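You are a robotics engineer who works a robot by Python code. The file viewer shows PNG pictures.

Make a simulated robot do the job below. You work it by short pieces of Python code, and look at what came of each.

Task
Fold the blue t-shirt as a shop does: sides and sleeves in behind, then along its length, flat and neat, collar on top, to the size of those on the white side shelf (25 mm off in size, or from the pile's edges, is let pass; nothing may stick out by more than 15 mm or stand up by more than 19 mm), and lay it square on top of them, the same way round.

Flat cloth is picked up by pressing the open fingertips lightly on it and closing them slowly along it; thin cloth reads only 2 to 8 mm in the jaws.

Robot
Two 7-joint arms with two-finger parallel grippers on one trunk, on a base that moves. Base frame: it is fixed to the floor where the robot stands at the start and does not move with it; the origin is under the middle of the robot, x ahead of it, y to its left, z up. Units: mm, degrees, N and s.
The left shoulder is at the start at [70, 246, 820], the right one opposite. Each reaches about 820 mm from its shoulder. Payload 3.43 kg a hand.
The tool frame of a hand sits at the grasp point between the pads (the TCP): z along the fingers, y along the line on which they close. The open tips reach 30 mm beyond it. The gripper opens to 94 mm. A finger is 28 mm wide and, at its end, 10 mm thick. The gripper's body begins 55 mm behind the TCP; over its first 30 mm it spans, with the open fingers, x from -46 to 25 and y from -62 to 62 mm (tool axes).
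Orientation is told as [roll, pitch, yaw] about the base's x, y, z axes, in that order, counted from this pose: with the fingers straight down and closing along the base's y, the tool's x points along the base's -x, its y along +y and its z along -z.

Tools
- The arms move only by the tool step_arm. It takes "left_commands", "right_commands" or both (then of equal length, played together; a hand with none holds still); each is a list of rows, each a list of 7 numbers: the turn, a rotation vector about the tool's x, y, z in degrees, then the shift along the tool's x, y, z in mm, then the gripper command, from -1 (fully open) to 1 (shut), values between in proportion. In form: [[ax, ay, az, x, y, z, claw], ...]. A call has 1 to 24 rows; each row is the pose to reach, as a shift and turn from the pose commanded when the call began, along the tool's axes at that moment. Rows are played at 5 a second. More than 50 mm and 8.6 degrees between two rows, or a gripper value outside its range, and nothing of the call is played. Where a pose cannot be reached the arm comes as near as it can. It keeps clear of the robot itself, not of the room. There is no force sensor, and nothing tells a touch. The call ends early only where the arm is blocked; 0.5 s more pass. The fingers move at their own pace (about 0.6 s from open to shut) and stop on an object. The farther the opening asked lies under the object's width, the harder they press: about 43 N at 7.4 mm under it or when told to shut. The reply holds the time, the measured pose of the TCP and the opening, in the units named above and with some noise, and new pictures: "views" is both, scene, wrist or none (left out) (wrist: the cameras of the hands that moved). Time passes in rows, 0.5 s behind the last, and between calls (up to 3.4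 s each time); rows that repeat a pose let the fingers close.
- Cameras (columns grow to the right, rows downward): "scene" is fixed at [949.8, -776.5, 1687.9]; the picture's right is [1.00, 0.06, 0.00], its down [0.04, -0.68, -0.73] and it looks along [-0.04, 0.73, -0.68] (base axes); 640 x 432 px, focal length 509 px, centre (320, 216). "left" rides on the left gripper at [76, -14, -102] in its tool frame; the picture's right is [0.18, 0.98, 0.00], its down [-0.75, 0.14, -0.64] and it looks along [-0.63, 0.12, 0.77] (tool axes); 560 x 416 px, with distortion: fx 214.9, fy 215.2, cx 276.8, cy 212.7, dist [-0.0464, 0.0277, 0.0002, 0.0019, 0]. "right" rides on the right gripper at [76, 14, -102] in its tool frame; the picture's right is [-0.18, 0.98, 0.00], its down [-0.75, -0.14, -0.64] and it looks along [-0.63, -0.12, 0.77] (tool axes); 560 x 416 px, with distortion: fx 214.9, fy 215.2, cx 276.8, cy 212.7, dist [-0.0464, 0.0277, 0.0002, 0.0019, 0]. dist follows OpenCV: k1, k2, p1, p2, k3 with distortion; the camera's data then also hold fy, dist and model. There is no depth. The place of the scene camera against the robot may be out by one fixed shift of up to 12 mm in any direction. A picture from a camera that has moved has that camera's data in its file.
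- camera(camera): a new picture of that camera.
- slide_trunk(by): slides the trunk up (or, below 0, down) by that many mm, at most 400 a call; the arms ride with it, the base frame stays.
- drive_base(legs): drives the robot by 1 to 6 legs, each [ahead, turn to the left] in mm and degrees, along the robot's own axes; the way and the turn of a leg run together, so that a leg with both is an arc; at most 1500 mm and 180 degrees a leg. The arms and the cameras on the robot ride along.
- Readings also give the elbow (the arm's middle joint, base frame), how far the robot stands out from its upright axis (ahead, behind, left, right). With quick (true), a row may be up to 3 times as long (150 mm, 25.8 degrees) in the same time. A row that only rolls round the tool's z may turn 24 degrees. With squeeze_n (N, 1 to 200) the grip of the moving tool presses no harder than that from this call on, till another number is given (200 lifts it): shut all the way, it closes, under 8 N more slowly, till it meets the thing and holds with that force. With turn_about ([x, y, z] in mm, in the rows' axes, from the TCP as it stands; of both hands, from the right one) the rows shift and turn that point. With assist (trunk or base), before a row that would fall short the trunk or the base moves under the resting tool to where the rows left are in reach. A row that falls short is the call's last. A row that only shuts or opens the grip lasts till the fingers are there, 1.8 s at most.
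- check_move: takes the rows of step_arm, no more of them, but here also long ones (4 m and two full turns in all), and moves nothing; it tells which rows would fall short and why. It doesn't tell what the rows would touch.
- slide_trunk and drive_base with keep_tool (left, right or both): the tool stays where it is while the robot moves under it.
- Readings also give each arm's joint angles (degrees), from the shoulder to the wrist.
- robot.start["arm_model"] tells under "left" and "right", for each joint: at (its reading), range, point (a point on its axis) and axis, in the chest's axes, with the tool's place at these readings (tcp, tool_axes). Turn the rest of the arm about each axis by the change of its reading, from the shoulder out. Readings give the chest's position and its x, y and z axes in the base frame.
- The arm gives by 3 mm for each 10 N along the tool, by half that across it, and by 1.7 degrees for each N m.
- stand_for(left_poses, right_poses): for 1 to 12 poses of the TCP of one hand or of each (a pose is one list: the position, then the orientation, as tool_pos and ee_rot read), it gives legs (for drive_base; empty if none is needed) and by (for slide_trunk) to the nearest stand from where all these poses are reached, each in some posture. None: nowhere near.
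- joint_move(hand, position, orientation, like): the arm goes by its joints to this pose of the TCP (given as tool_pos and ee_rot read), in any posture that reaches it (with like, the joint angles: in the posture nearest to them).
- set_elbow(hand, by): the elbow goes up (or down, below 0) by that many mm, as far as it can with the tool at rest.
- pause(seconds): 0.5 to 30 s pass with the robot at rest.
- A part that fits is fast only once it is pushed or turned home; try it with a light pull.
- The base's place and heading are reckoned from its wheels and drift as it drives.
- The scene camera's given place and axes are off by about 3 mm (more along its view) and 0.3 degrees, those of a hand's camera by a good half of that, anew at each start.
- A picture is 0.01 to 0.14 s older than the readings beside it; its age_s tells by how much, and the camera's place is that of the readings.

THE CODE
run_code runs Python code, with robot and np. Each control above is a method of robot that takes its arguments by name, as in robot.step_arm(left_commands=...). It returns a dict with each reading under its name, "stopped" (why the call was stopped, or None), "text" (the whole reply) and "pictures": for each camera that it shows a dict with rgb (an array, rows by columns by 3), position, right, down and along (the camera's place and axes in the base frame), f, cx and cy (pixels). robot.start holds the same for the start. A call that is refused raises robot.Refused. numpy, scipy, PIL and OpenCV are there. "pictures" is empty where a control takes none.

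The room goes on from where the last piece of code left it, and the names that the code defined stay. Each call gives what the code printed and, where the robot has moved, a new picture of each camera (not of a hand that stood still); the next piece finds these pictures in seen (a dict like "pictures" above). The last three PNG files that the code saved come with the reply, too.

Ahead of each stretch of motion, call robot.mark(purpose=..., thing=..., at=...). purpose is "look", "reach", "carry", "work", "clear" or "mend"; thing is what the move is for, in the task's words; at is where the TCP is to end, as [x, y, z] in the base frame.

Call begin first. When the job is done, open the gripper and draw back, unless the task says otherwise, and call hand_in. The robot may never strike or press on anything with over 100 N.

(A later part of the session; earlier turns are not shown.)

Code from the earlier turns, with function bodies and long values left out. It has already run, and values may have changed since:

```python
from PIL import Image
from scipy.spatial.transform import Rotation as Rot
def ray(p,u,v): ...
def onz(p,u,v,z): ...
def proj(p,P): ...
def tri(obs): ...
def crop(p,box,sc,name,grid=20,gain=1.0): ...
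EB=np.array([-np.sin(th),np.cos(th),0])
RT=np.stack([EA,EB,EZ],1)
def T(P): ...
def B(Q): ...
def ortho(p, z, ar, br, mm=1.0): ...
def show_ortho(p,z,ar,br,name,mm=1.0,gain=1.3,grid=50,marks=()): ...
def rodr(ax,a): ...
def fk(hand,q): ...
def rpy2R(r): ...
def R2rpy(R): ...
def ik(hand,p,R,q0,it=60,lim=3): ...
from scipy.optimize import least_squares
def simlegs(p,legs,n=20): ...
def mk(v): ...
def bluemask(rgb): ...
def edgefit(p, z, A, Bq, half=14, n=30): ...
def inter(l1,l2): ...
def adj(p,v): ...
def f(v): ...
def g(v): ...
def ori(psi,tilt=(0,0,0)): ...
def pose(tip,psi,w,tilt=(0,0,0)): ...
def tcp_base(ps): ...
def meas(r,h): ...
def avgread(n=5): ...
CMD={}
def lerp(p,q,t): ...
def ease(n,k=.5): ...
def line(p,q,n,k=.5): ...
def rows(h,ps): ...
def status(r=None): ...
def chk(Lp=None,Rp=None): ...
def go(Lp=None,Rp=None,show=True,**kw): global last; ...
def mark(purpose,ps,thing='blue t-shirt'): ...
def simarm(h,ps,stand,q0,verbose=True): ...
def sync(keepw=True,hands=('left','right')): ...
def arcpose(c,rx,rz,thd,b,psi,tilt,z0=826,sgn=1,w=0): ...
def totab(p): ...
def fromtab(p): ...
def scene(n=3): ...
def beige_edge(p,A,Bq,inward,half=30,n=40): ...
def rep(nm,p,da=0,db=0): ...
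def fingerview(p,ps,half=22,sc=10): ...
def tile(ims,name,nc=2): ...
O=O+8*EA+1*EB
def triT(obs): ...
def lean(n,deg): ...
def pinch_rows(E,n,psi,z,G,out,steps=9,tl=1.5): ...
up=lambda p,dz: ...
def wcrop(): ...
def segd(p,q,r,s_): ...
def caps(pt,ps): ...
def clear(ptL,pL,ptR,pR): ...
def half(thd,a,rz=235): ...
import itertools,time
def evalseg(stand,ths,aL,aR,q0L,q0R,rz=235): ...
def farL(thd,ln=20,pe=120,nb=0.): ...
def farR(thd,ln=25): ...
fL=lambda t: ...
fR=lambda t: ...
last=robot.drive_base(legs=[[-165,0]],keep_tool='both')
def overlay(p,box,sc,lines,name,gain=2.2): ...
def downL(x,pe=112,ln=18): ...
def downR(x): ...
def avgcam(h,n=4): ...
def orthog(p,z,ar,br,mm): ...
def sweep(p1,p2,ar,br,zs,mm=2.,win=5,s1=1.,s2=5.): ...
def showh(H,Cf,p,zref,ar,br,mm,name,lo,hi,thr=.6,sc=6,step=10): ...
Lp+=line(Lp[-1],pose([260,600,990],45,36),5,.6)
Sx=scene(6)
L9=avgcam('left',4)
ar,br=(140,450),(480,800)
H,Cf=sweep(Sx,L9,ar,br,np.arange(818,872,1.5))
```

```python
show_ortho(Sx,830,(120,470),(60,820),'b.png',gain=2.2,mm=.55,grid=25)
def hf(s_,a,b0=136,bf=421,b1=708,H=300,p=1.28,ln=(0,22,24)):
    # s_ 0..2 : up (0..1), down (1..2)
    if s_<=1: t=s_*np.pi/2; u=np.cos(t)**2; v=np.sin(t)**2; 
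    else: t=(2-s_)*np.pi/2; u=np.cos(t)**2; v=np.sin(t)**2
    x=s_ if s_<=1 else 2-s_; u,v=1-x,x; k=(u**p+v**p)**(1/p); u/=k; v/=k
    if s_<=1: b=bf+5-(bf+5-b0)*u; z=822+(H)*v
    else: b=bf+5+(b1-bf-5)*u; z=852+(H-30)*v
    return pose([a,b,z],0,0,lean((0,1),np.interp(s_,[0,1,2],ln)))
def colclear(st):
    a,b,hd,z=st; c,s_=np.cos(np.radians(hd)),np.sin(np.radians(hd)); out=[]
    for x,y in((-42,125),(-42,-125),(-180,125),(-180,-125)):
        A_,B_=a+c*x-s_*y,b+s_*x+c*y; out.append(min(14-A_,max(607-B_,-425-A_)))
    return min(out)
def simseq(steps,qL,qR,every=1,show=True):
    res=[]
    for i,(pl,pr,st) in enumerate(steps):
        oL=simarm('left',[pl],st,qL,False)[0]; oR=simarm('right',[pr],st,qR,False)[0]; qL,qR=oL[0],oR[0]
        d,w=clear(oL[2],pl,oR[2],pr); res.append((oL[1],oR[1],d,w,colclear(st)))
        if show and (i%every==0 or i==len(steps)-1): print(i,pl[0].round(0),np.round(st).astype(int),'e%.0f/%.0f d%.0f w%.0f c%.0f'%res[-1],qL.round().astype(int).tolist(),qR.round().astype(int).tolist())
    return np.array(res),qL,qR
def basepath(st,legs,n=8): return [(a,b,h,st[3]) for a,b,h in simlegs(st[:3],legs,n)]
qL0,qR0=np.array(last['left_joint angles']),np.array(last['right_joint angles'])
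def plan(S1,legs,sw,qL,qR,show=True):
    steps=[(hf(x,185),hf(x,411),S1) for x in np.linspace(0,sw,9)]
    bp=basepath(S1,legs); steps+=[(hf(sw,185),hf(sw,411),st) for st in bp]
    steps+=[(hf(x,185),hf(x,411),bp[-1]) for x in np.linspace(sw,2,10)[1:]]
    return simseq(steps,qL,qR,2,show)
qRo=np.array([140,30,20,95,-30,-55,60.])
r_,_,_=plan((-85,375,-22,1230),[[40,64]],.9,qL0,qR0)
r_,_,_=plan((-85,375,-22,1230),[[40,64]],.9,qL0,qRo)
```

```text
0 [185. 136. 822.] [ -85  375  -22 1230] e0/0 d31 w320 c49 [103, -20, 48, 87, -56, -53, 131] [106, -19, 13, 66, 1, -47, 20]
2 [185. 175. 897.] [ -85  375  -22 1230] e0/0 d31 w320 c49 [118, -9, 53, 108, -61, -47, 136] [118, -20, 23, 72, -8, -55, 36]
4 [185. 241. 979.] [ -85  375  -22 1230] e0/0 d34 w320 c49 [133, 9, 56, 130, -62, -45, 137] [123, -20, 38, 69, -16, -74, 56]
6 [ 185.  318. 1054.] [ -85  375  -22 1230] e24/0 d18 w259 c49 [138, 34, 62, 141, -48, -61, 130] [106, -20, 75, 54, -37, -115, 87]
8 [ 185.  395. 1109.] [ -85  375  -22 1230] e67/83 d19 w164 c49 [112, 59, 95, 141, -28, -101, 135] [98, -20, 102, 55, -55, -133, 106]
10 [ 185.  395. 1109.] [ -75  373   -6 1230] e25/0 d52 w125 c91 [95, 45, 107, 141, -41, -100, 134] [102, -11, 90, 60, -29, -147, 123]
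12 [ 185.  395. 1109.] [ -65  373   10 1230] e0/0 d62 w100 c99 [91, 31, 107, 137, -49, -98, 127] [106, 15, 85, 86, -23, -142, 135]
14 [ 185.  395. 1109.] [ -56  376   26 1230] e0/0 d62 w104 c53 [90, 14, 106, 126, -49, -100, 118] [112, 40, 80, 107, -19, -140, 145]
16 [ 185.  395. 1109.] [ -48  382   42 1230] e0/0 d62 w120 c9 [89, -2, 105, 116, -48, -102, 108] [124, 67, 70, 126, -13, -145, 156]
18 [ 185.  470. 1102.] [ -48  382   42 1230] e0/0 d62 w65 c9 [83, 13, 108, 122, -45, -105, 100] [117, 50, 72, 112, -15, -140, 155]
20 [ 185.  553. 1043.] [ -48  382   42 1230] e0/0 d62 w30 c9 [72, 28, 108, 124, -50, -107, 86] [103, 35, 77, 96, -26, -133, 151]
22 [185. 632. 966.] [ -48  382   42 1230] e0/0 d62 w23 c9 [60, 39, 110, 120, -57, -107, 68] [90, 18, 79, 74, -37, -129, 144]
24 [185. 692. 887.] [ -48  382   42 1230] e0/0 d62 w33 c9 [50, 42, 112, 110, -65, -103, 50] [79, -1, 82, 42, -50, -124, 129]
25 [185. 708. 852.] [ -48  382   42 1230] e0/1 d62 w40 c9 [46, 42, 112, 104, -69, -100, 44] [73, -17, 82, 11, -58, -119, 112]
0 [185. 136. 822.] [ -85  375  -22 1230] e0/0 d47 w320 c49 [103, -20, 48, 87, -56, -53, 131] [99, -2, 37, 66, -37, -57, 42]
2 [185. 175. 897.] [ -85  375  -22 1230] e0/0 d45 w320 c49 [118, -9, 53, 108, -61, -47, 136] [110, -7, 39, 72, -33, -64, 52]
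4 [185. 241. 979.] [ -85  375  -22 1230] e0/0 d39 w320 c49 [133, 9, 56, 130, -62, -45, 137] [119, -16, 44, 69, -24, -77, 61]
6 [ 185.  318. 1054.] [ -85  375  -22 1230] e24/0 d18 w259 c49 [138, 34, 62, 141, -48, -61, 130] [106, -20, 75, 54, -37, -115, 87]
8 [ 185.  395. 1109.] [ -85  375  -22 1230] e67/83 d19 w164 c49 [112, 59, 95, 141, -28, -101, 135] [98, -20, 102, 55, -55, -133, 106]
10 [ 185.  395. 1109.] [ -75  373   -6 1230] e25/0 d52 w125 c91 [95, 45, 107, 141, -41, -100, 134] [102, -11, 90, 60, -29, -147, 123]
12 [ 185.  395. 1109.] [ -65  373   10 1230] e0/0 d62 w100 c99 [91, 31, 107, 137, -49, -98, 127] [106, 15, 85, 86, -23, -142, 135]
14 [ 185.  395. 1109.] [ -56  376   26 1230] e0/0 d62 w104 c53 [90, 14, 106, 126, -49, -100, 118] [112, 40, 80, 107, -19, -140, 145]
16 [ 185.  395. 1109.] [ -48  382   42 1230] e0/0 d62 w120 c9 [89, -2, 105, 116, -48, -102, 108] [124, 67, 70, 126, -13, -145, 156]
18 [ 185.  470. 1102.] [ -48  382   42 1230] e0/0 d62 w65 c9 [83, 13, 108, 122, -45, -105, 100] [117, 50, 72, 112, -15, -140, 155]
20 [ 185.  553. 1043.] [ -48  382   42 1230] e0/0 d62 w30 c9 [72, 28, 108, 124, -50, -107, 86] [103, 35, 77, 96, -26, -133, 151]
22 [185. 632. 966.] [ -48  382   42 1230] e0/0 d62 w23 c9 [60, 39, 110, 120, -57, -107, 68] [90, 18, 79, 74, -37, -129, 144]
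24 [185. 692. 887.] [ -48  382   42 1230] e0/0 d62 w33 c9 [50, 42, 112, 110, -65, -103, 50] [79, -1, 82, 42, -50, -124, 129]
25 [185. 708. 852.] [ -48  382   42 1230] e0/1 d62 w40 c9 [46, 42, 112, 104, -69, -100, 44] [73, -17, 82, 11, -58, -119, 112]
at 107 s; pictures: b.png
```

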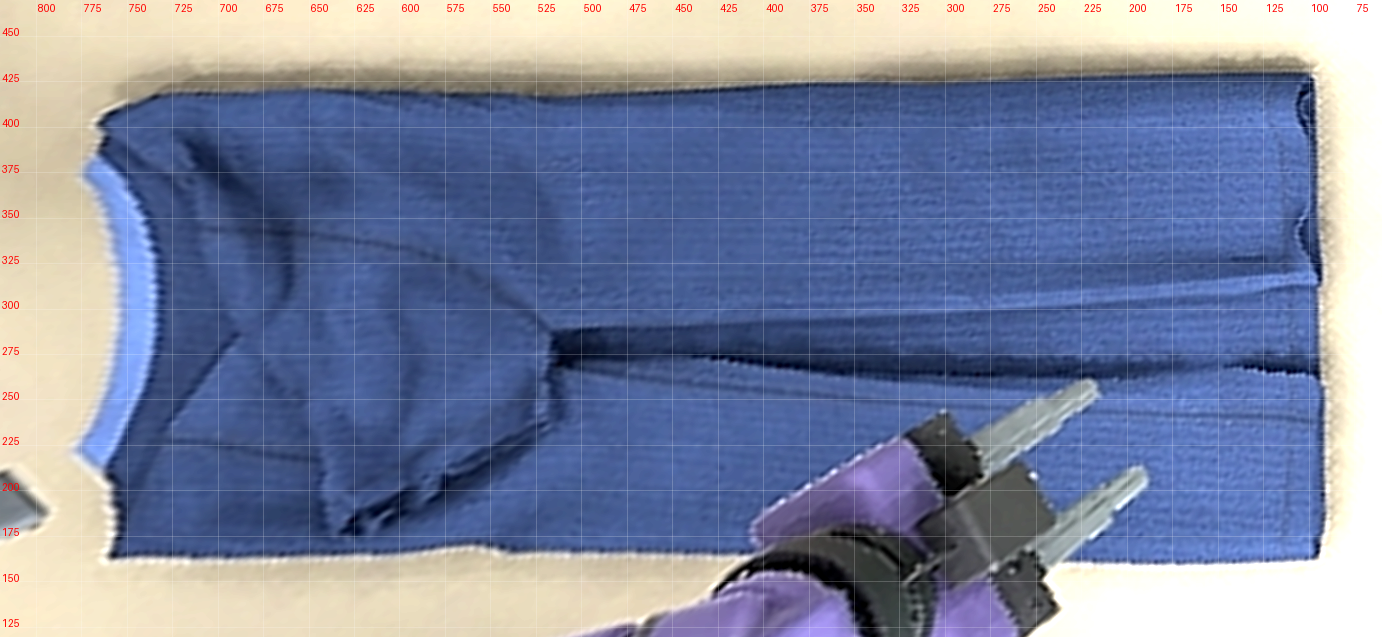

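```python
PH=np.radians(np.arange(-10,76,7.5))
def armopts(h,ps,st,mg=1.):
    a,b,hd,z=st; Rz=Rot.from_euler('z',hd,degrees=True).as_matrix(); c=np.array([a,b,z]); sg=1 if h=='left' else -1
    Wt=ps[0]-220*ps[1][:,2]; w=Rz.T@(Wt-c); sh=np.array([70,sg*246.,0]); v=w-sh; d=np.linalg.norm(v)
    if d>606 or d<225: return []
    u=v/d; x=(291**2-336**2+d*d)/(2*d); r=np.sqrt(291**2-x*x); upv=np.array([0,0,1.])-u*u[2]; upv/=np.linalg.norm(upv); ou=sg*np.cross(upv,u)
    E=sh+u*x+r*(np.cos(PH)[:,None]*upv+np.sin(PH)[:,None]*ou); e=(E-sh)/291
    j2=np.degrees(np.arcsin(sg*e[:,1])); j1=np.degrees(np.arctan2(e[:,0],-e[:,2]))%360
    f=(w-E)/336; bend=np.degrees(np.arccos(f@(Rz.T@ps[1][:,2])))
    Et=E@Rz.T+c; ok=(j2>-19)&(j1<165)&(bend<112)&(Et[:,1]<850)
    S_=Rz@sh+c
    return [(np.degrees(PH[i]),np.array([S_,S_,S_,Et[i],Et[i],Wt])) for i in np.where(ok)[0]]
def feas(pl,pr,st):
    A=armopts('left',pl,st); Bo=armopts('right',pr,st)
    if not A or not Bo: return '.'
    d=clear(A[0][1],pl,Bo[0][1],pr)[0]
    if d>25: return str(int(max(A[0][0],Bo[0][0],0)//10))
    return 'o' if clear(A[-1][1],pl,Bo[-1][1],pr)[0]>25 else 'x'
ss=np.linspace(0,2,21); t0=time.time()
for aL,aR in((185,411),(411,185)):
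  print('left at',aL)
  PLs=[hf(x,aL,ln=(0,15,18)) for x in ss]; PRs=[hf(x,aR,ln=(0,15,18)) for x in ss]
  for ca in(-200,-140,-80):
    for cb in(320,380,440):
      line_=[]
      for hd in(-30,-15,0,15,30,45):
        st=(ca,cb,hd,1200); line_.append(''.join(feas(p,q,st) for p,q in zip(PLs,PRs)) if colclear(st)>10 else ' '*21)
      print('%4d %d'%(ca,cb),' | '.join(line_))
print(time.time()-t0)
```

```text
left at 185
-200 320 ..................... | ..................... | ..ooooo.............. | ....6ooooo........... | .......oooo00........ | ..........o22221.....
-200 380 ..................... | ..................... | ...ooooo............. | ......ooooo.......... | ........oooo000...... | ...........o422222...
-200 440                       |                       | .....xooo............ | .......oooooo........ | ..........ooo1000.... | .............5432222.
-140 320 ..................... | 532235............... | ..5420124............ | ....521o1122......... | ......420000001...... | ........421000000....
-140 380 ..................... | 75xoooo.............. | ...74ooo12........... | .....7oooo1223....... | .......5oo000000..... | .........o221111111..
-140 440                       |                       | .....ooooo23......... | .......ooooo1124..... | .........ooo000000... | ...........o222222222
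 -80 320 556.................. | 5532224.............. | ..64201234........... | ....520122334........ | ......2111222112..... | .......65210000000...
 -80 380 xxxxx................ | .75321236............ | ....52012235......... | .....6211222224...... | .......21111110023... | .........641000000000
 -80 440                       |                       | .....5ooo2223........ | .......2ooo222225.... | ........421111000123. | ...........5200011111
left at 411
-200 320 222345............... | ..111ooo............. | ......oooxx.......... | ..................... | ..................... | .....................
-200 380 .222223o............. | ....00oooo........... | .......ooooxx........ | ..................... | ..................... | .....................
-200 440                       |                       | .........ooooxx...... | ..................... | ..................... | .....................
-140 320 2222235.............. | 4211111oo............ | ...7320oooo.......... | .......ooxxxxx....... | ..................... | .....................
-140 380 11112223............. | ..42100oooo.......... | .....521ooooo........ | .........oxxxxxx..... | ..................... | .....................
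-140 440                       |                       | .......21oooooo...... | ..........oooxxxx.... | ..................... | .....................
 -80 320 2222223.............. | 32200001o............ | ...42111ooo.......... | ......42ooooo........ | .........xxxxxxx..... | .....................
 -80 380 111111114............ | .5321011ooo.......... | ....5222ooooo........ | .......52oooooo...... | ...........xxxxxxx... | .....................
 -80 440                       |                       | ......322ooooo....... | .........3ooooooo.... | .............xxxxxxx. | .....................
1.768148422241211
at 107 s; pictures: none, as the robot has not moved
```

```python
LN=(0,15,14)
def plan2(qL,qR,show=True,sw1=.55,sw2=1.15,legs0=[[45,-40],[55,21]],l1=[[0,36]],l2=[[50,27]],z=1200):
    st0=(-196,378,.9,z); bp0=basepath(st0,legs0,4); S1_=bp0[-1]
    cur=meas(last,'left'); rel=Rot.from_euler('z',S1_[2]-.9,degrees=True).as_matrix()
    curL=(rel@(cur[0]-[-196,378,0])+[S1_[0],S1_[1],0],rel@cur[1],36); curR=meas(last,'right')
    H_=lambda x,a:hf(x,a,ln=LN)
    steps=[(p,q,S1_) for p,q in zip(line(curL,up(H_(0,185),80),8),line(curR,up(H_(0,411),80),8))]
    steps+=[(H_(x,185),H_(x,411),S1_) for x in np.linspace(0,sw1,6)]
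    bp=basepath(S1_,l1,4); steps+=[(H_(sw1,185),H_(sw1,411),st) for st in bp]
    steps+=[(H_(x,185),H_(x,411),bp[-1]) for x in np.linspace(sw1,sw2,7)[1:]]
    bp=basepath(bp[-1],l2,4); steps+=[(H_(sw2,185),H_(sw2,411),st) for st in bp]
    steps+=[(H_(x,185),H_(x,411),bp[-1]) for x in np.linspace(sw2,2,9)[1:]]
    return simseq(steps,qL,qR,2,show)
r_=plan2(qL0,qR0)
```

```text
0 [382. 378. 982.] [-106  337  -18 1200] e0/0 d112 w304 c95 [147, 23, 23, 116, -29, -55, 98] [150, -20, 17, 107, 24, -45, 64]
2 [326. 309. 959.] [-106  337  -18 1200] e0/0 d52 w347 c95 [143, 12, 31, 118, -30, -49, 103] [142, -19, 17, 99, 18, -47, 54]
4 [259. 227. 932.] [-106  337  -18 1200] e0/0 d-10 w347 c95 [138, -2, 41, 113, -30, -45, 108] [133, -17, 17, 88, 11, -50, 41]
6 [203. 158. 909.] [-106  337  -18 1200] e0/0 d22 w347 c95 [133, -15, 48, 104, -29, -46, 111] [125, -16, 18, 77, 7, -54, 30]
8 [185. 136. 822.] [-106  337  -18 1200] e0/0 d34 w347 c95 [114, -20, 46, 95, -49, -47, 122] [110, -18, 14, 67, 2, -50, 25]
10 [185. 174. 895.] [-106  337  -18 1200] e0/0 d35 w347 c95 [127, -8, 51, 112, -49, -45, 123] [120, -20, 22, 71, -1, -59, 36]
12 [185. 237. 975.] [-106  337  -18 1200] e0/0 d27 w347 c95 [140, 10, 54, 129, -46, -47, 121] [125, -20, 37, 65, -7, -76, 54]
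14 [ 185.  274. 1014.] [-106  337   -9 1200] e0/0 d49 w308 c118 [140, 15, 60, 129, -41, -54, 113] [127, -8, 44, 73, -16, -83, 69]
16 [ 185.  274. 1014.] [-106  337    9 1200] e0/0 d62 w295 c142 [132, 1, 70, 115, -38, -60, 103] [139, 12, 33, 97, -21, -73, 74]
18 [ 185.  309. 1046.] [-106  337   18 1200] e0/0 d62 w248 c122 [130, 3, 75, 113, -34, -66, 96] [147, 16, 28, 102, -18, -78, 79]
20 [ 185.  379. 1099.] [-106  337   18 1200] e0/0 d62 w166 c122 [133, 21, 77, 121, -28, -74, 91] [144, 5, 34, 87, -5, -92, 85]
22 [ 185.  441. 1117.] [-106  337   18 1200] e0/0 d62 w109 c122 [133, 35, 76, 125, -26, -80, 86] [139, -6, 36, 70, 4, -103, 90]
24 [ 185.  472. 1101.] [ -95  342   25 1200] e0/0 d62 w95 c95 [129, 33, 76, 125, -28, -79, 80] [141, -2, 33, 78, 2, -98, 92]
26 [ 185.  472. 1101.] [ -73  355   38 1200] e0/0 d62 w112 c43 [126, 18, 82, 117, -26, -79, 75] [156, 13, 23, 102, -3, -90, 96]
28 [ 185.  507. 1078.] [ -64  363   45 1200] e0/0 d62 w100 c19 [122, 16, 81, 116, -29, -79, 69] [157, 16, 19, 107, -6, -85, 99]
30 [ 185.  580. 1019.] [ -64  363   45 1200] e0/0 d62 w64 c19 [115, 25, 74, 117, -38, -78, 60] [141, 8, 23, 94, -7, -81, 100]
32 [185. 645. 950.] [ -64  363   45 1200] e0/0 d62 w42 c19 [106, 31, 68, 114, -48, -76, 51] [125, 0, 25, 77, -6, -79, 100]
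34 [185. 694. 883.] [ -64  363   45 1200] e0/0 d62 w33 c19 [98, 33, 64, 107, -55, -73, 41] [108, -7, 24, 57, -6, -82, 100]
35 [185. 708. 852.] [ -64  363   45 1200] e0/0 d62 w32 c19 [94, 33, 63, 104, -58, -70, 38] [101, -10, 24, 47, -6, -83, 100]
at 107 s; pictures: none, as the robot has not moved
```

```python
mark('reach',pose([185,118,822],0,40))
last=robot.slide_trunk(by=70,keep_tool='both'); print(last['text'].split('\n')[-1:])
last=robot.drive_base(legs=[[45,-40],[55,21]],keep_tool='right'); print(last['text'].split('\n')[-1:]); sync(); status()
PW={h:avgcam(h,2) for h in('left','right')}
rep('L',PW['left']); rep('R',PW['right'])
```

```text
['chest axes: [[0.7299, -0.6835, -0.0001], [0.6835, 0.7299, 0.0], [0.0001, -0.0001, 1.0]]']
['cut short: leg 1']
left tip [307.7 512.6 990.7] cmd [307.7 512.6 990.7] w 36.0 zdir [ 0.  0. -1.] q [148, 25, 20, 114, -28, -57, 97] elbow [ 109.  693. 1411.]
right tip [291.3 130.1 959.7] cmd [291.3 130.1 959.7] w 35.3 zdir [ 0. -0. -1.] q [144, -14, 3, 101, 27, -49, 63] elbow [  47.  163. 1409.]
base [-179.  384.] -9.7 chest z 1198.4 t 111.5 stopped None
L
R | side b=6.4 at a=347 slope -0.16 n32
at 112 s; pictures: scene, left
```

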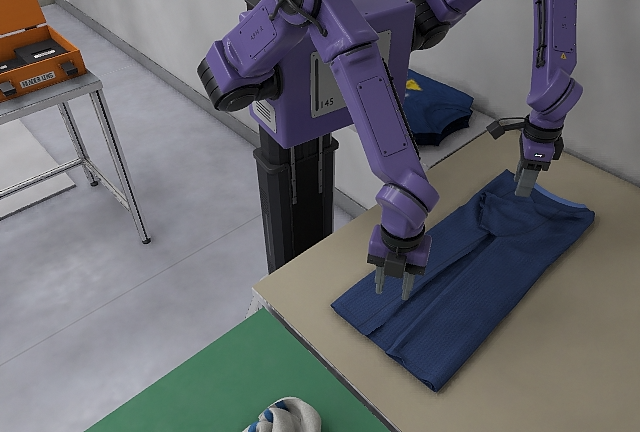

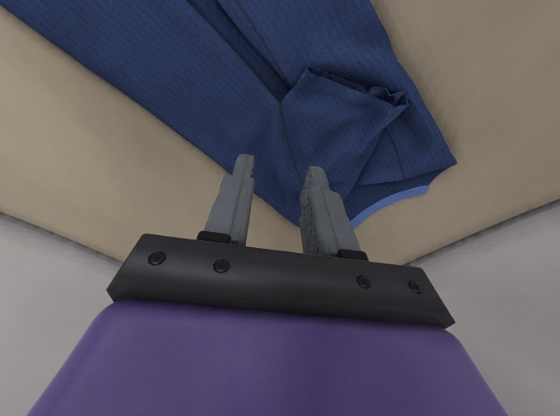

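```python
Sx=scene(3)
x,y,hd=last['robot x, y, heading']; c=T([x,y,0]); Rz=Rot.from_euler('z',hd+44.1,degrees=True).as_matrix()
def rect(x0,x1,w,z): return [c+Rz@np.array([a,b,z]) for a,b in((x0,-w),(x0,w),(x1,w),(x1,-w),(x0,-w))]
overlay(Sx,(220,100,380,290),6,[rect(-42,-180,125,820),rect(-42,-180,125,700)],'a.png',gain=2.5)
print(simlegs((c[0],c[1],hd+44.1),[[30,-27],[56,19]],3).round(0))
```

```text
[[-169.  382.  -19.]
 [-160.  378.  -28.]
 [-152.  373.  -37.]
 [-136.  362.  -30.]
 [-120.  354.  -24.]
 [-102.  347.  -18.]]
at 112 s; pictures: a.png
```

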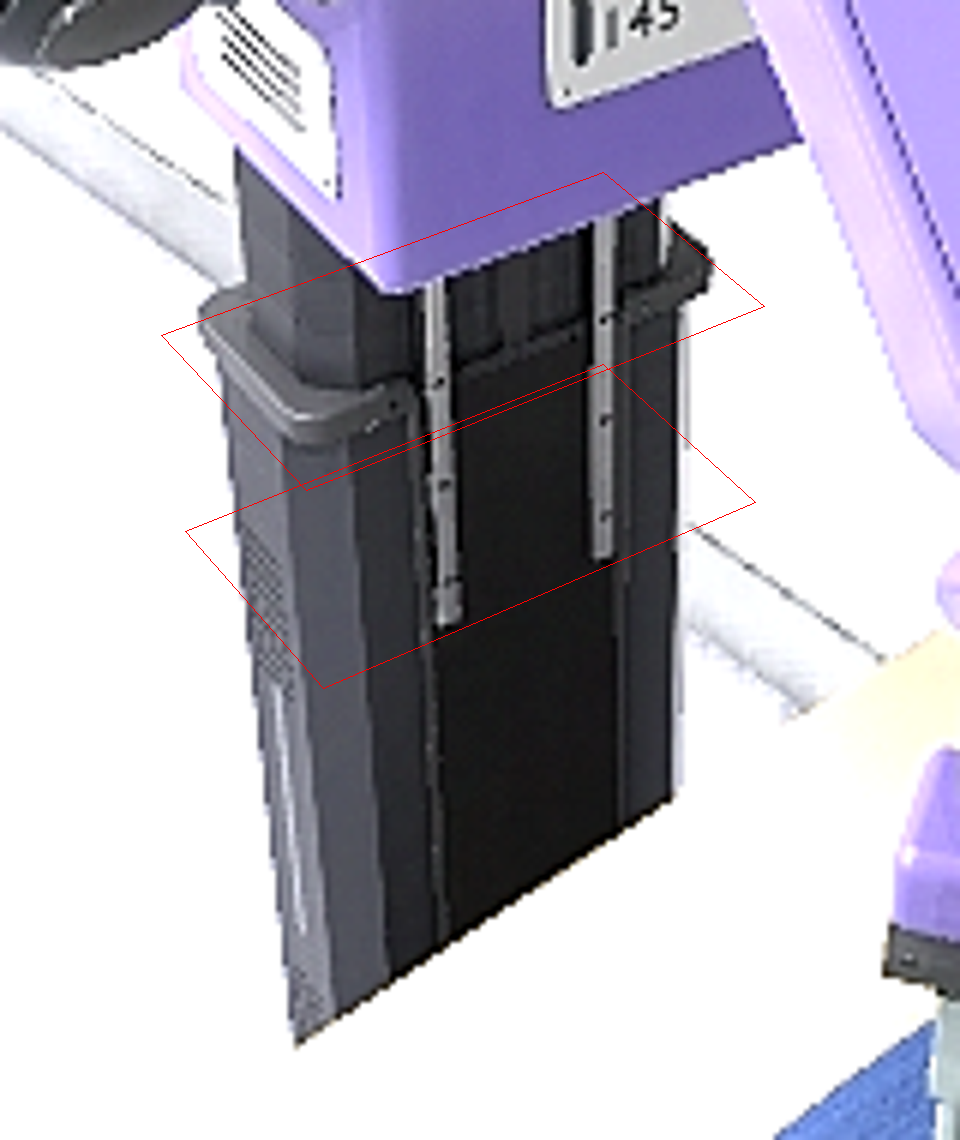

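```python
last=robot.drive_base(legs=[[30,-29],[58,20]]); print(last['text'].split('\n')[-1:]); sync(); status()
PW={h:avgcam(h,2) for h in('left','right')}
rep('L',PW['left']); rep('R',PW['right'])
def stand(): 
    x,y,hd=last['robot x, y, heading']; c=T([x,y,0]); return (c[0],c[1],hd-np.degrees(np.arctan2(RT[1,0],RT[0,0])),last['chest position'][2])
def qs(): return np.array(last['left_joint angles']),np.array(last['right_joint angles'])
```

```text
['chest axes: [[0.4669, -0.8843, -0.0006], [0.8843, 0.4669, -0.0008], [0.001, -0.0002, 1.0]]']
left tip [401.9 400.9 990.3] cmd [401.9 400.9 990.3] w 36.0 zdir [ 0.  0. -1.] q [148, 25, 20, 114, -28, -57, 97] elbow [ 232.  607. 1410.]
right tip [330.6  25.8 959.5] cmd [330.6  25.8 959.5] w 35.3 zdir [ 0. -0. -1.] q [144, -14, 3, 101, 27, -49, 63] elbow [  90.   94. 1412.]
base [-98. 339.] -18.2 chest z 1198.6 t 114.9 stopped None
L
R | side b=9.7 at a=380 slope -0.31 n40
at 115 s; pictures: scene, right, left
```

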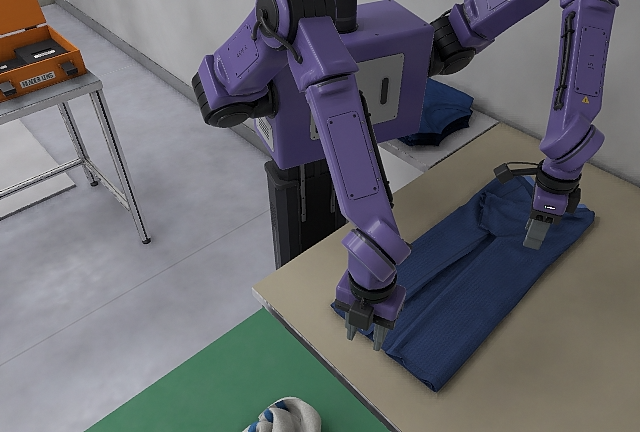

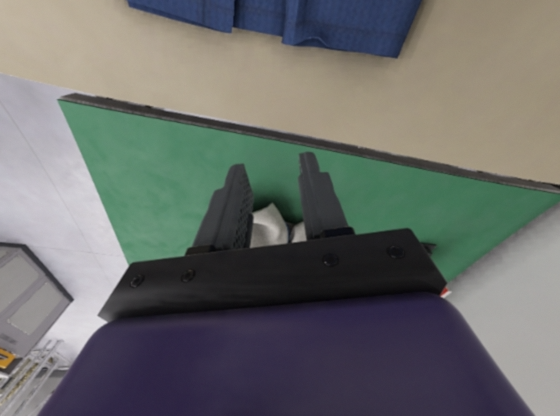

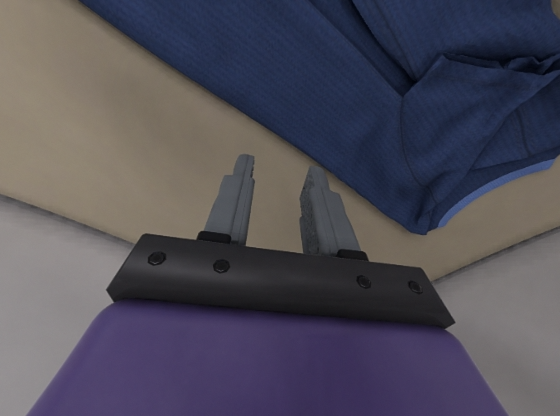

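```python
O=O+4*EB; sync()
def bez(p,m,q,n,k=.7):
    out=[]
    for t in ease(n,k):
        x=lerp(p,q,t); out.append(((1-t)**2*p[0]+2*t*(1-t)*np.array(m)+t*t*q[0],x[1],x[2]))
    return out
Lp=bez(CMD['left'],[200,370,950],pose([184,120,890],0,40),14); Rp=bez(CMD['right'],[410,60,930],pose([411,122,890],0,40),14,.4)
r_=simseq([(p,q,stand()) for p,q in zip(Lp,Rp)],*qs(),2)
chk(Lp,Rp)
```

```text
0 [389. 395. 988.] [ -98  335  -18 1199] e0/0 d214 w292 c98 [150, 25, 20, 118, -29, -56, 97] [143, -15, 4, 99, 26, -50, 62]
2 [347. 384. 978.] [ -98  335  -18 1199] e0/0 d198 w300 c98 [152, 23, 21, 125, -32, -51, 100] [139, -15, 5, 95, 24, -51, 57]
4 [294. 359. 963.] [ -98  335  -18 1199] e0/0 d168 w330 c98 [152, 17, 26, 132, -34, -44, 104] [135, -15, 7, 90, 21, -52, 51]
6 [246. 314. 945.] [ -98  335  -18 1199] e0/0 d133 w350 c98 [149, 7, 35, 132, -35, -38, 109] [132, -15, 9, 85, 18, -53, 44]
8 [212. 254. 925.] [ -98  335  -18 1199] e0/0 d97 w350 c98 [144, -4, 43, 125, -34, -37, 113] [128, -15, 11, 81, 14, -53, 37]
10 [193. 189. 907.] [ -98  335  -18 1199] e0/0 d56 w350 c98 [137, -13, 48, 113, -32, -41, 114] [125, -16, 13, 78, 11, -53, 30]
12 [185. 136. 894.] [ -98  335  -18 1199] e0/0 d37 w350 c98 [131, -20, 50, 101, -30, -46, 114] [123, -16, 15, 76, 9, -53, 25]
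13 [184. 120. 890.] [ -98  335  -18 1199] e0/0 d28 w350 c98 [126, -20, 51, 97, -34, -50, 117] [123, -17, 16, 76, 8, -53, 22]
every row is in reach
at 115 s; pictures: scene
```

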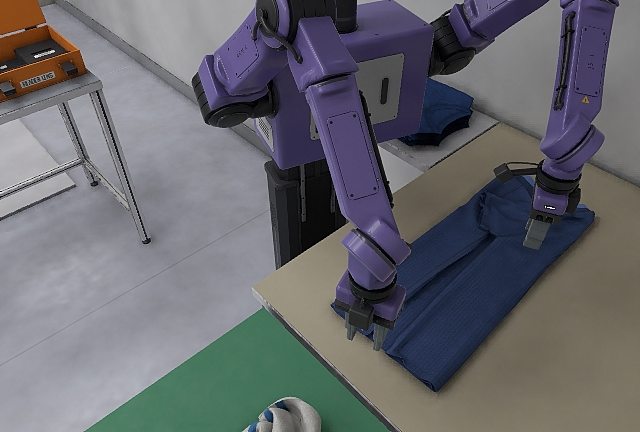

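```python
tR=pose([411,122,905],0,35.3)
def iksw(h,ps,st,phi,qseed):
    # posture with a chosen elbow swivel
    q=simarm(h,[ps],st,qseed,False)[0][0]
    a,b,hd,z=st; Rz=Rot.from_euler('z',hd,degrees=True).as_matrix(); c=np.array([a,b,z]); sg=1 if h=='left' else -1
    p=Rz.T@(ps[0]-30*ps[1][:,2]-c); Rr=Rz.T@ps[1]
    def sw(q):
        pt=fk(h,q)[2]; u=pt[5]-pt[1]; u/=np.linalg.norm(u); upv=np.array([0,0,1.])-u*u[2]; upv/=np.linalg.norm(upv); e=pt[3]-pt[1]
        return np.degrees(np.arctan2(e@(sg*np.cross(upv,u)),e@upv))
    def f(q,ph):
        P,Rc,_,_=fk(h,q); return np.r_[P-p,200*Rot.from_matrix(Rr@Rc.T).as_rotvec(),sw(q)-ph]
    for ph in np.linspace(sw(q),phi,6): q=least_squares(f,q,args=(ph,)).x
    return q
qd=iksw('right',tR,stand(),35,qs()[1]); print(qd.round(),qs()[1])
p_,R_b=tcp_base(tR)
last=robot.joint_move(hand='right',position=p_.tolist(),orientation=R2rpy(R_b).tolist(),like=qd.tolist()); CMD['right']=tR; status()
Lp=bez(CMD['left'],[200,370,950],pose([184,120,890],0,40),14); Rp=line(tR,pose([411,122,890],0,40),2,0); Rp+=[Rp[-1]]*12
r_=simseq([(p,q,stand()) for p,q in zip(Lp,Rp)],*qs(),4)
chk(Lp,Rp)
if r_[0][:,2].min()>25: go(Lp,Rp)
```

```text
[116.   2.  38.  77. -27. -64.  46.] [143.6 -14.2   2.7 100.9  27.2 -49.2  63.4]
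left tip [400.5 396.7 990.5] cmd [401.9 396.9 990.3] w 36.0 zdir [ 0.  0. -1.] q [148, 25, 20, 114, -28, -57, 97] elbow [ 232.  604. 1414.]
right tip [410.9 121.6 904.5] cmd [411. 122. 905.] w 35.3 zdir [-0.01  0.   -1.  ] q [115, 2, 39, 76, -27, -65, 46] elbow [ 153.    3. 1298.]
base [-98. 335.] -18.2 chest z 1198.6 t 116.8 stopped None
0 [389. 395. 988.] [ -98  335  -18 1199] e0/0 d154 w292 c98 [150, 25, 20, 118, -29, -56, 97] [114, 2, 38, 76, -28, -63, 46]
4 [294. 359. 963.] [ -98  335  -18 1199] e0/0 d144 w330 c98 [152, 17, 26, 132, -34, -44, 104] [114, 1, 38, 76, -29, -62, 46]
8 [212. 254. 925.] [ -98  335  -18 1199] e0/0 d93 w350 c98 [144, -4, 43, 125, -34, -37, 113] [114, 1, 38, 76, -29, -62, 46]
12 [185. 136. 894.] [ -98  335  -18 1199] e0/0 d43 w350 c98 [131, -20, 50, 101, -30, -46, 114] [114, 1, 38, 76, -29, -62, 46]
13 [184. 120. 890.] [ -98  335  -18 1199] e0/0 d39 w350 c98 [126, -20, 51, 97, -34, -50, 117] [114, 1, 38, 76, -29, -62, 46]
every row is in reach
NOTE ["left joints allow a turn about the tool's z of: [320.0, 0.0]", "right joints allow a turn about the tool's z of: [150.0, -240.0]"]
left tip [182.1 118.9 890.2] cmd [184. 120. 890.] w 40.0 zdir [ 0.  0. -1.] q [122, -18, 53, 96, -38, -54, 120] elbow [ 231.  370. 1329.]
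right tip [411.5 123.3 890.4] cmd [411. 122. 890.] w 40.3 zdir [-0.01  0.   -1.  ] q [113, 1, 38, 75, -28, -63, 45] elbow [ 154.    9. 1293.]
base [-98. 335.] -18.2 chest z 1198.4 t 120.3 stopped None
at 120 s; pictures: scene, right, left
```

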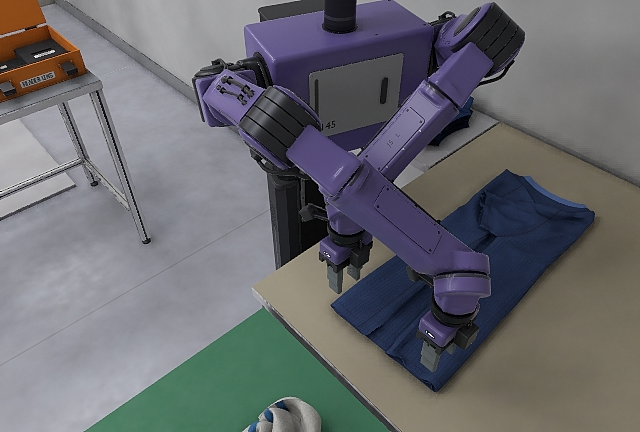

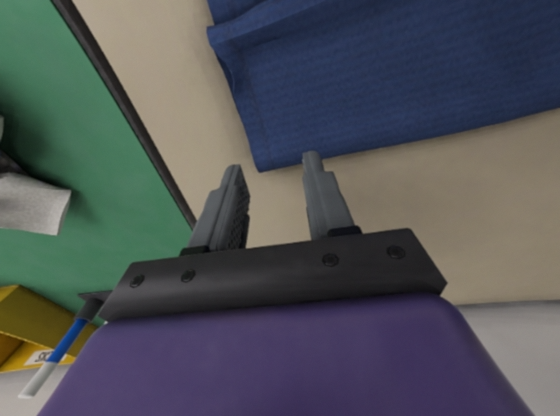

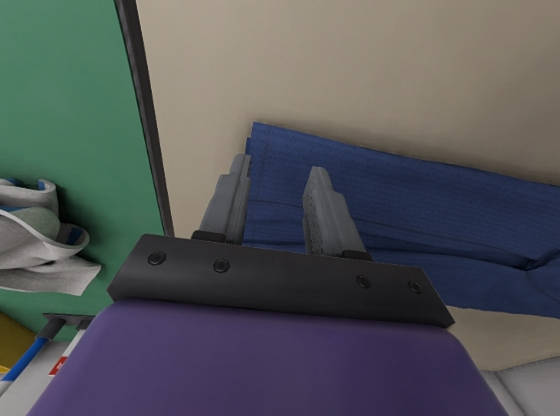

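```python
PW={h:avgcam(h,3) for h in('left','right')}
rep('L',PW['left']); rep('R',PW['right'])
def ort2(pl,pr,z,arl,arr,br,name,mm=.25,gain=2.0):
    show_ortho(pl,z,arl,br,'t1.png',gain=gain,mm=mm,grid=20); show_ortho(pr,z,arr,br,'t2.png',gain=gain,mm=mm,grid=20)
    tile([Image.open('t1.png'),Image.open('t2.png')],name)
ort2(PW['left'],PW['right'],829,(110,290),(290,470),(40,220),'a.png')
```

```text
L | side b=4.7 at a=224 slope -0.55 n13
R | side b=1.9 at a=380 slope -0.87 n10
at 120 s; pictures: t1.png, t2.png, a.png
```

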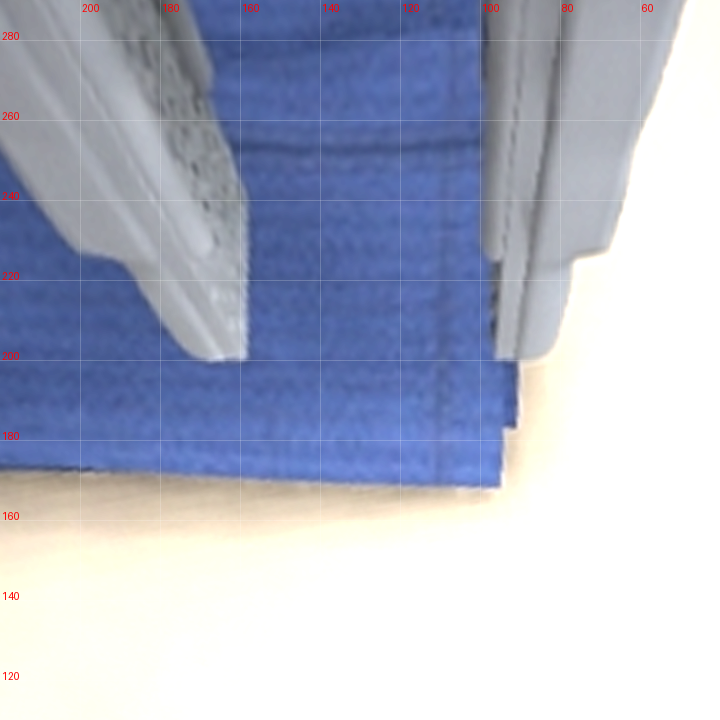

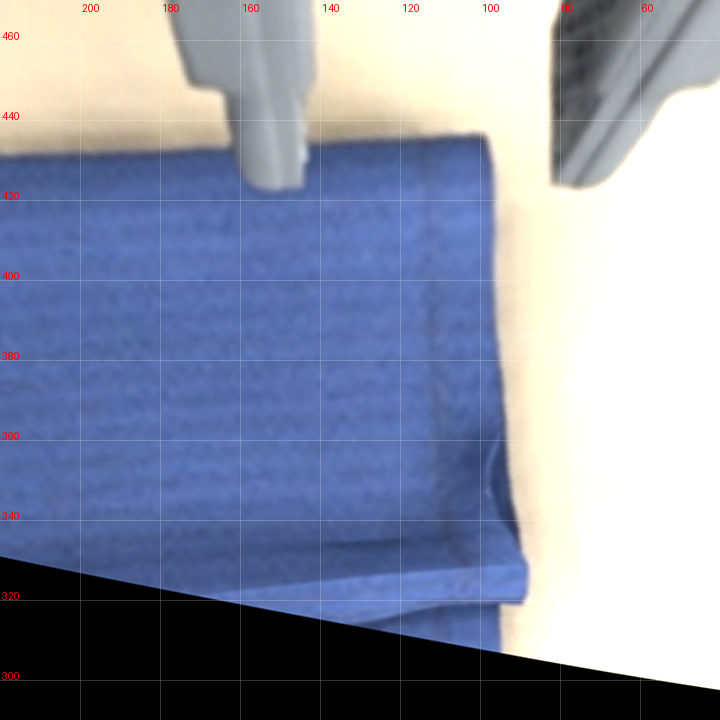

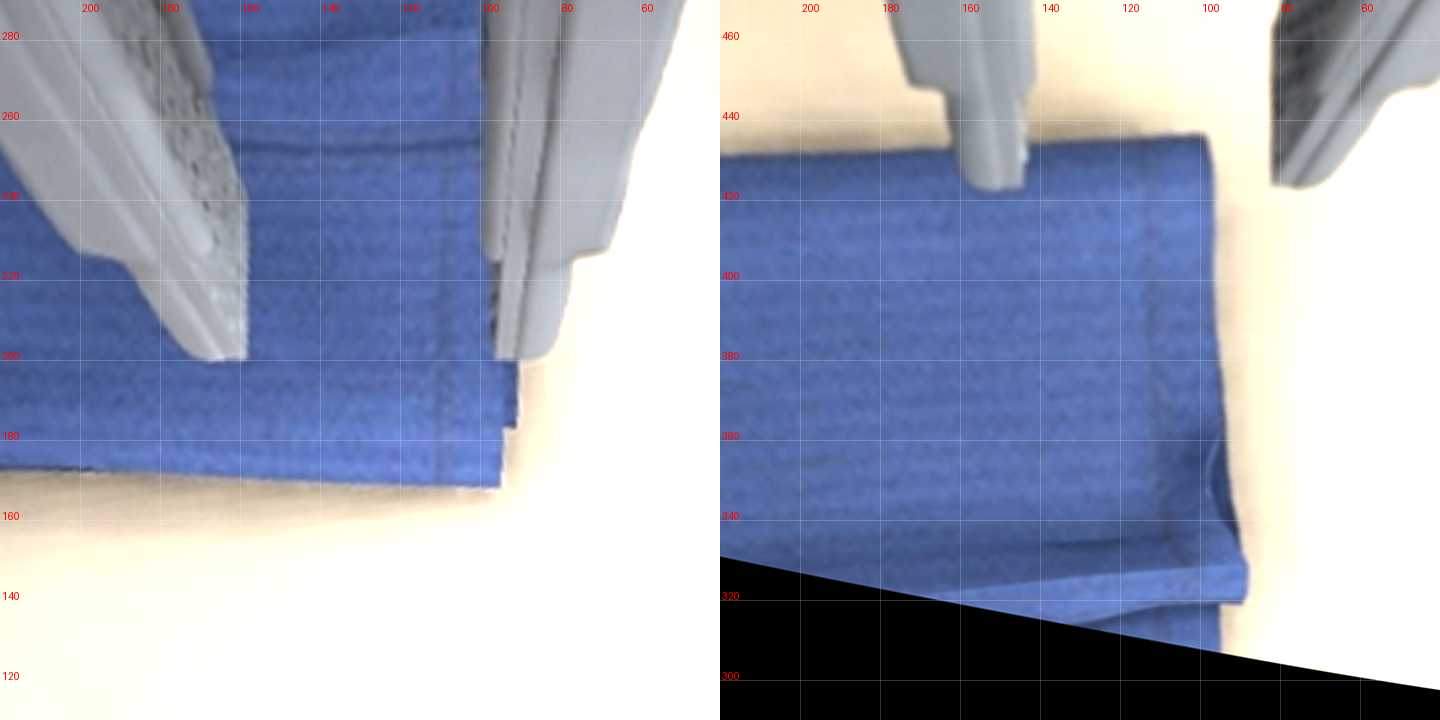

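```python
L0,Lc=pinch_rows((190,91),(0,-1),0,820.5,42,5,tl=2.5); R0_,Rc=pinch_rows((411,97),(0,-1),0,821,42,5,tl=2.5)
Lp=line(CMD['left'],up(L0,16),4,.5); Lp+=line(Lp[-1],L0,3,.5)
Rp=line(CMD['right'],up(R0_,16),4,.5); Rp+=line(Rp[-1],R0_,3,.5)
chk(Lp,Rp); go(Lp,Rp); wcrop()
```

```text
every row is in reach
NOTE ["left joints allow a turn about the tool's z of: [310.0, -40.0]", "right joints allow a turn about the tool's z of: [160.0, -230.0]"]
left tip [188.4 106.4 822.6] cmd [190.  107.  820.5] w 41.9 zdir [ 0.01  0.04 -1.  ] q [101, -18, 54, 85, -54, -66, 129] elbow [ 260.  358. 1236.]
right tip [409.5 113.1 823.5] cmd [411. 113. 821.] w 42.0 zdir [ 0.    0.05 -1.  ] q [104, 2, 36, 70, -32, -56, 40] elbow [ 165.   -0. 1245.]
base [-98. 335.] -18.2 chest z 1199.8 t 122.2 stopped None
at 122 s; pictures: scene, right, left, w.png
```

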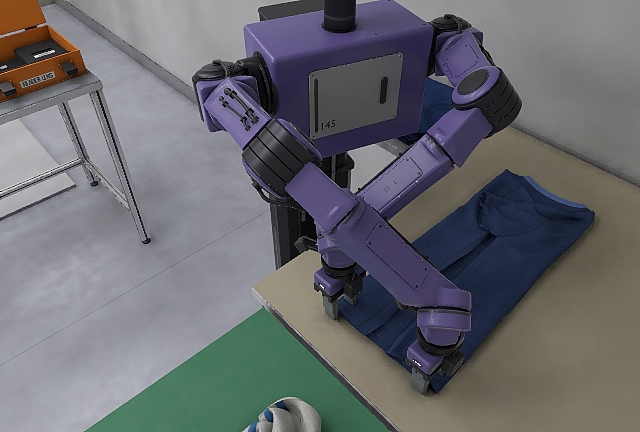

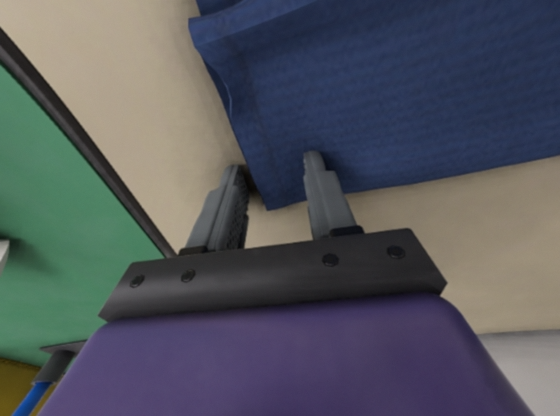

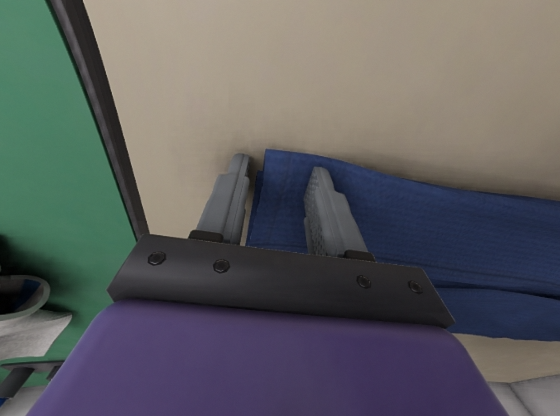

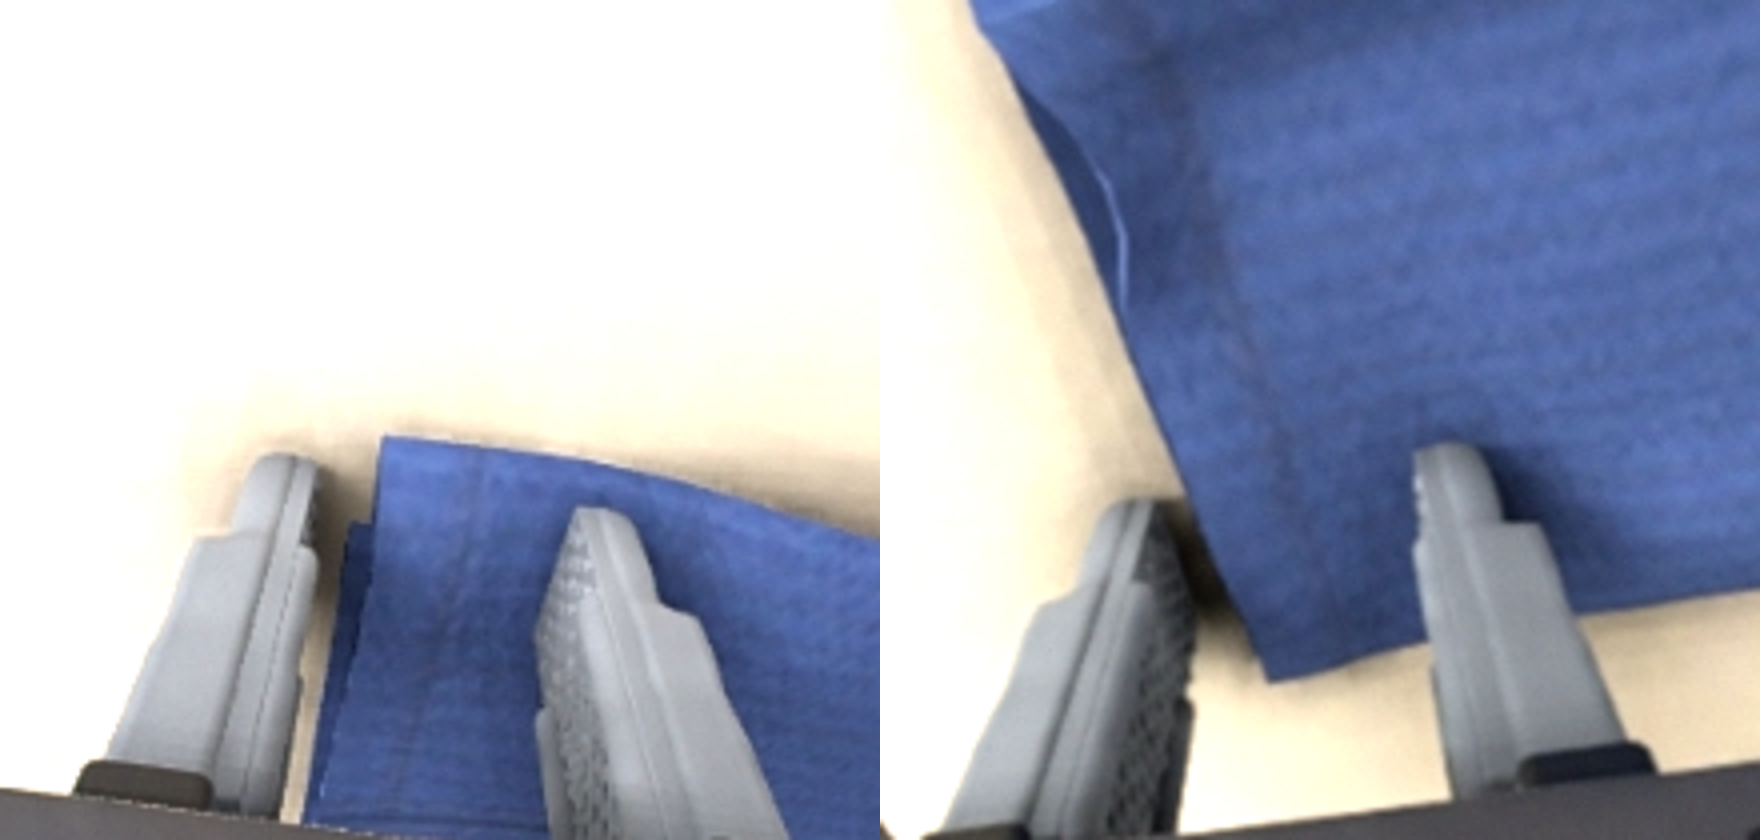

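```python
go(Lc,Rc)
HF=lambda x,a,b0: hf(x,a,b0=b0,ln=LN)
mark('work',hf(2,190,ln=LN))
xs=.14*ease(4,.5)
Lp=[HF(x,190,127) for x in xs]; Rp=[HF(x,411,133) for x in xs]
chk(Lp,Rp); go(Lp,Rp); wcrop()
Sx=scene(3); crop(Sx,(290,240,500,410),6,'a.png',gain=2.2)
```

```text
NOTE ["left joints allow a turn about the tool's z of: [310.0, -50.0]", "right joints allow a turn about the tool's z of: [150.0, -230.0]"]
left tip [187.5 122.9 823.8] cmd [190.  126.  820.5] w 2.8 zdir [ 0.    0.04 -1.  ] q [102, -14, 55, 90, -57, -64, 130] elbow [ 272.  373. 1240.]
right tip [410.6 128.8 823.9] cmd [411. 132. 821.] w 4.0 zdir [ 0.    0.04 -1.  ] q [104, 0, 36, 69, -31, -57, 42] elbow [ 168.   11. 1248.]
base [-98. 335.] -18.2 chest z 1199.2 t 124.8 stopped None
every row is in reach
NOTE ["left joints allow a turn about the tool's z of: [320.0, -50.0]", "right joints allow a turn about the tool's z of: [110.0, -240.0]"]
left tip [189.  146.5 866.7] cmd [190.  148.  867.4] w 2.8 zdir [-0.   -0.03 -1.  ] q [110, -6, 58, 103, -60, -61, 134] elbow [ 285.  413. 1280.]
right tip [411.  153.8 865.7] cmd [411.  153.6 867.4] w 3.4 zdir [ 0.   -0.04 -1.  ] q [111, -5, 37, 72, -29, -62, 49] elbow [ 166.   39. 1277.]
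base [-98. 335.] -18.2 chest z 1199.1 t 126.3 stopped None
at 127 s; pictures: scene, right, left, w.png, a.png
```

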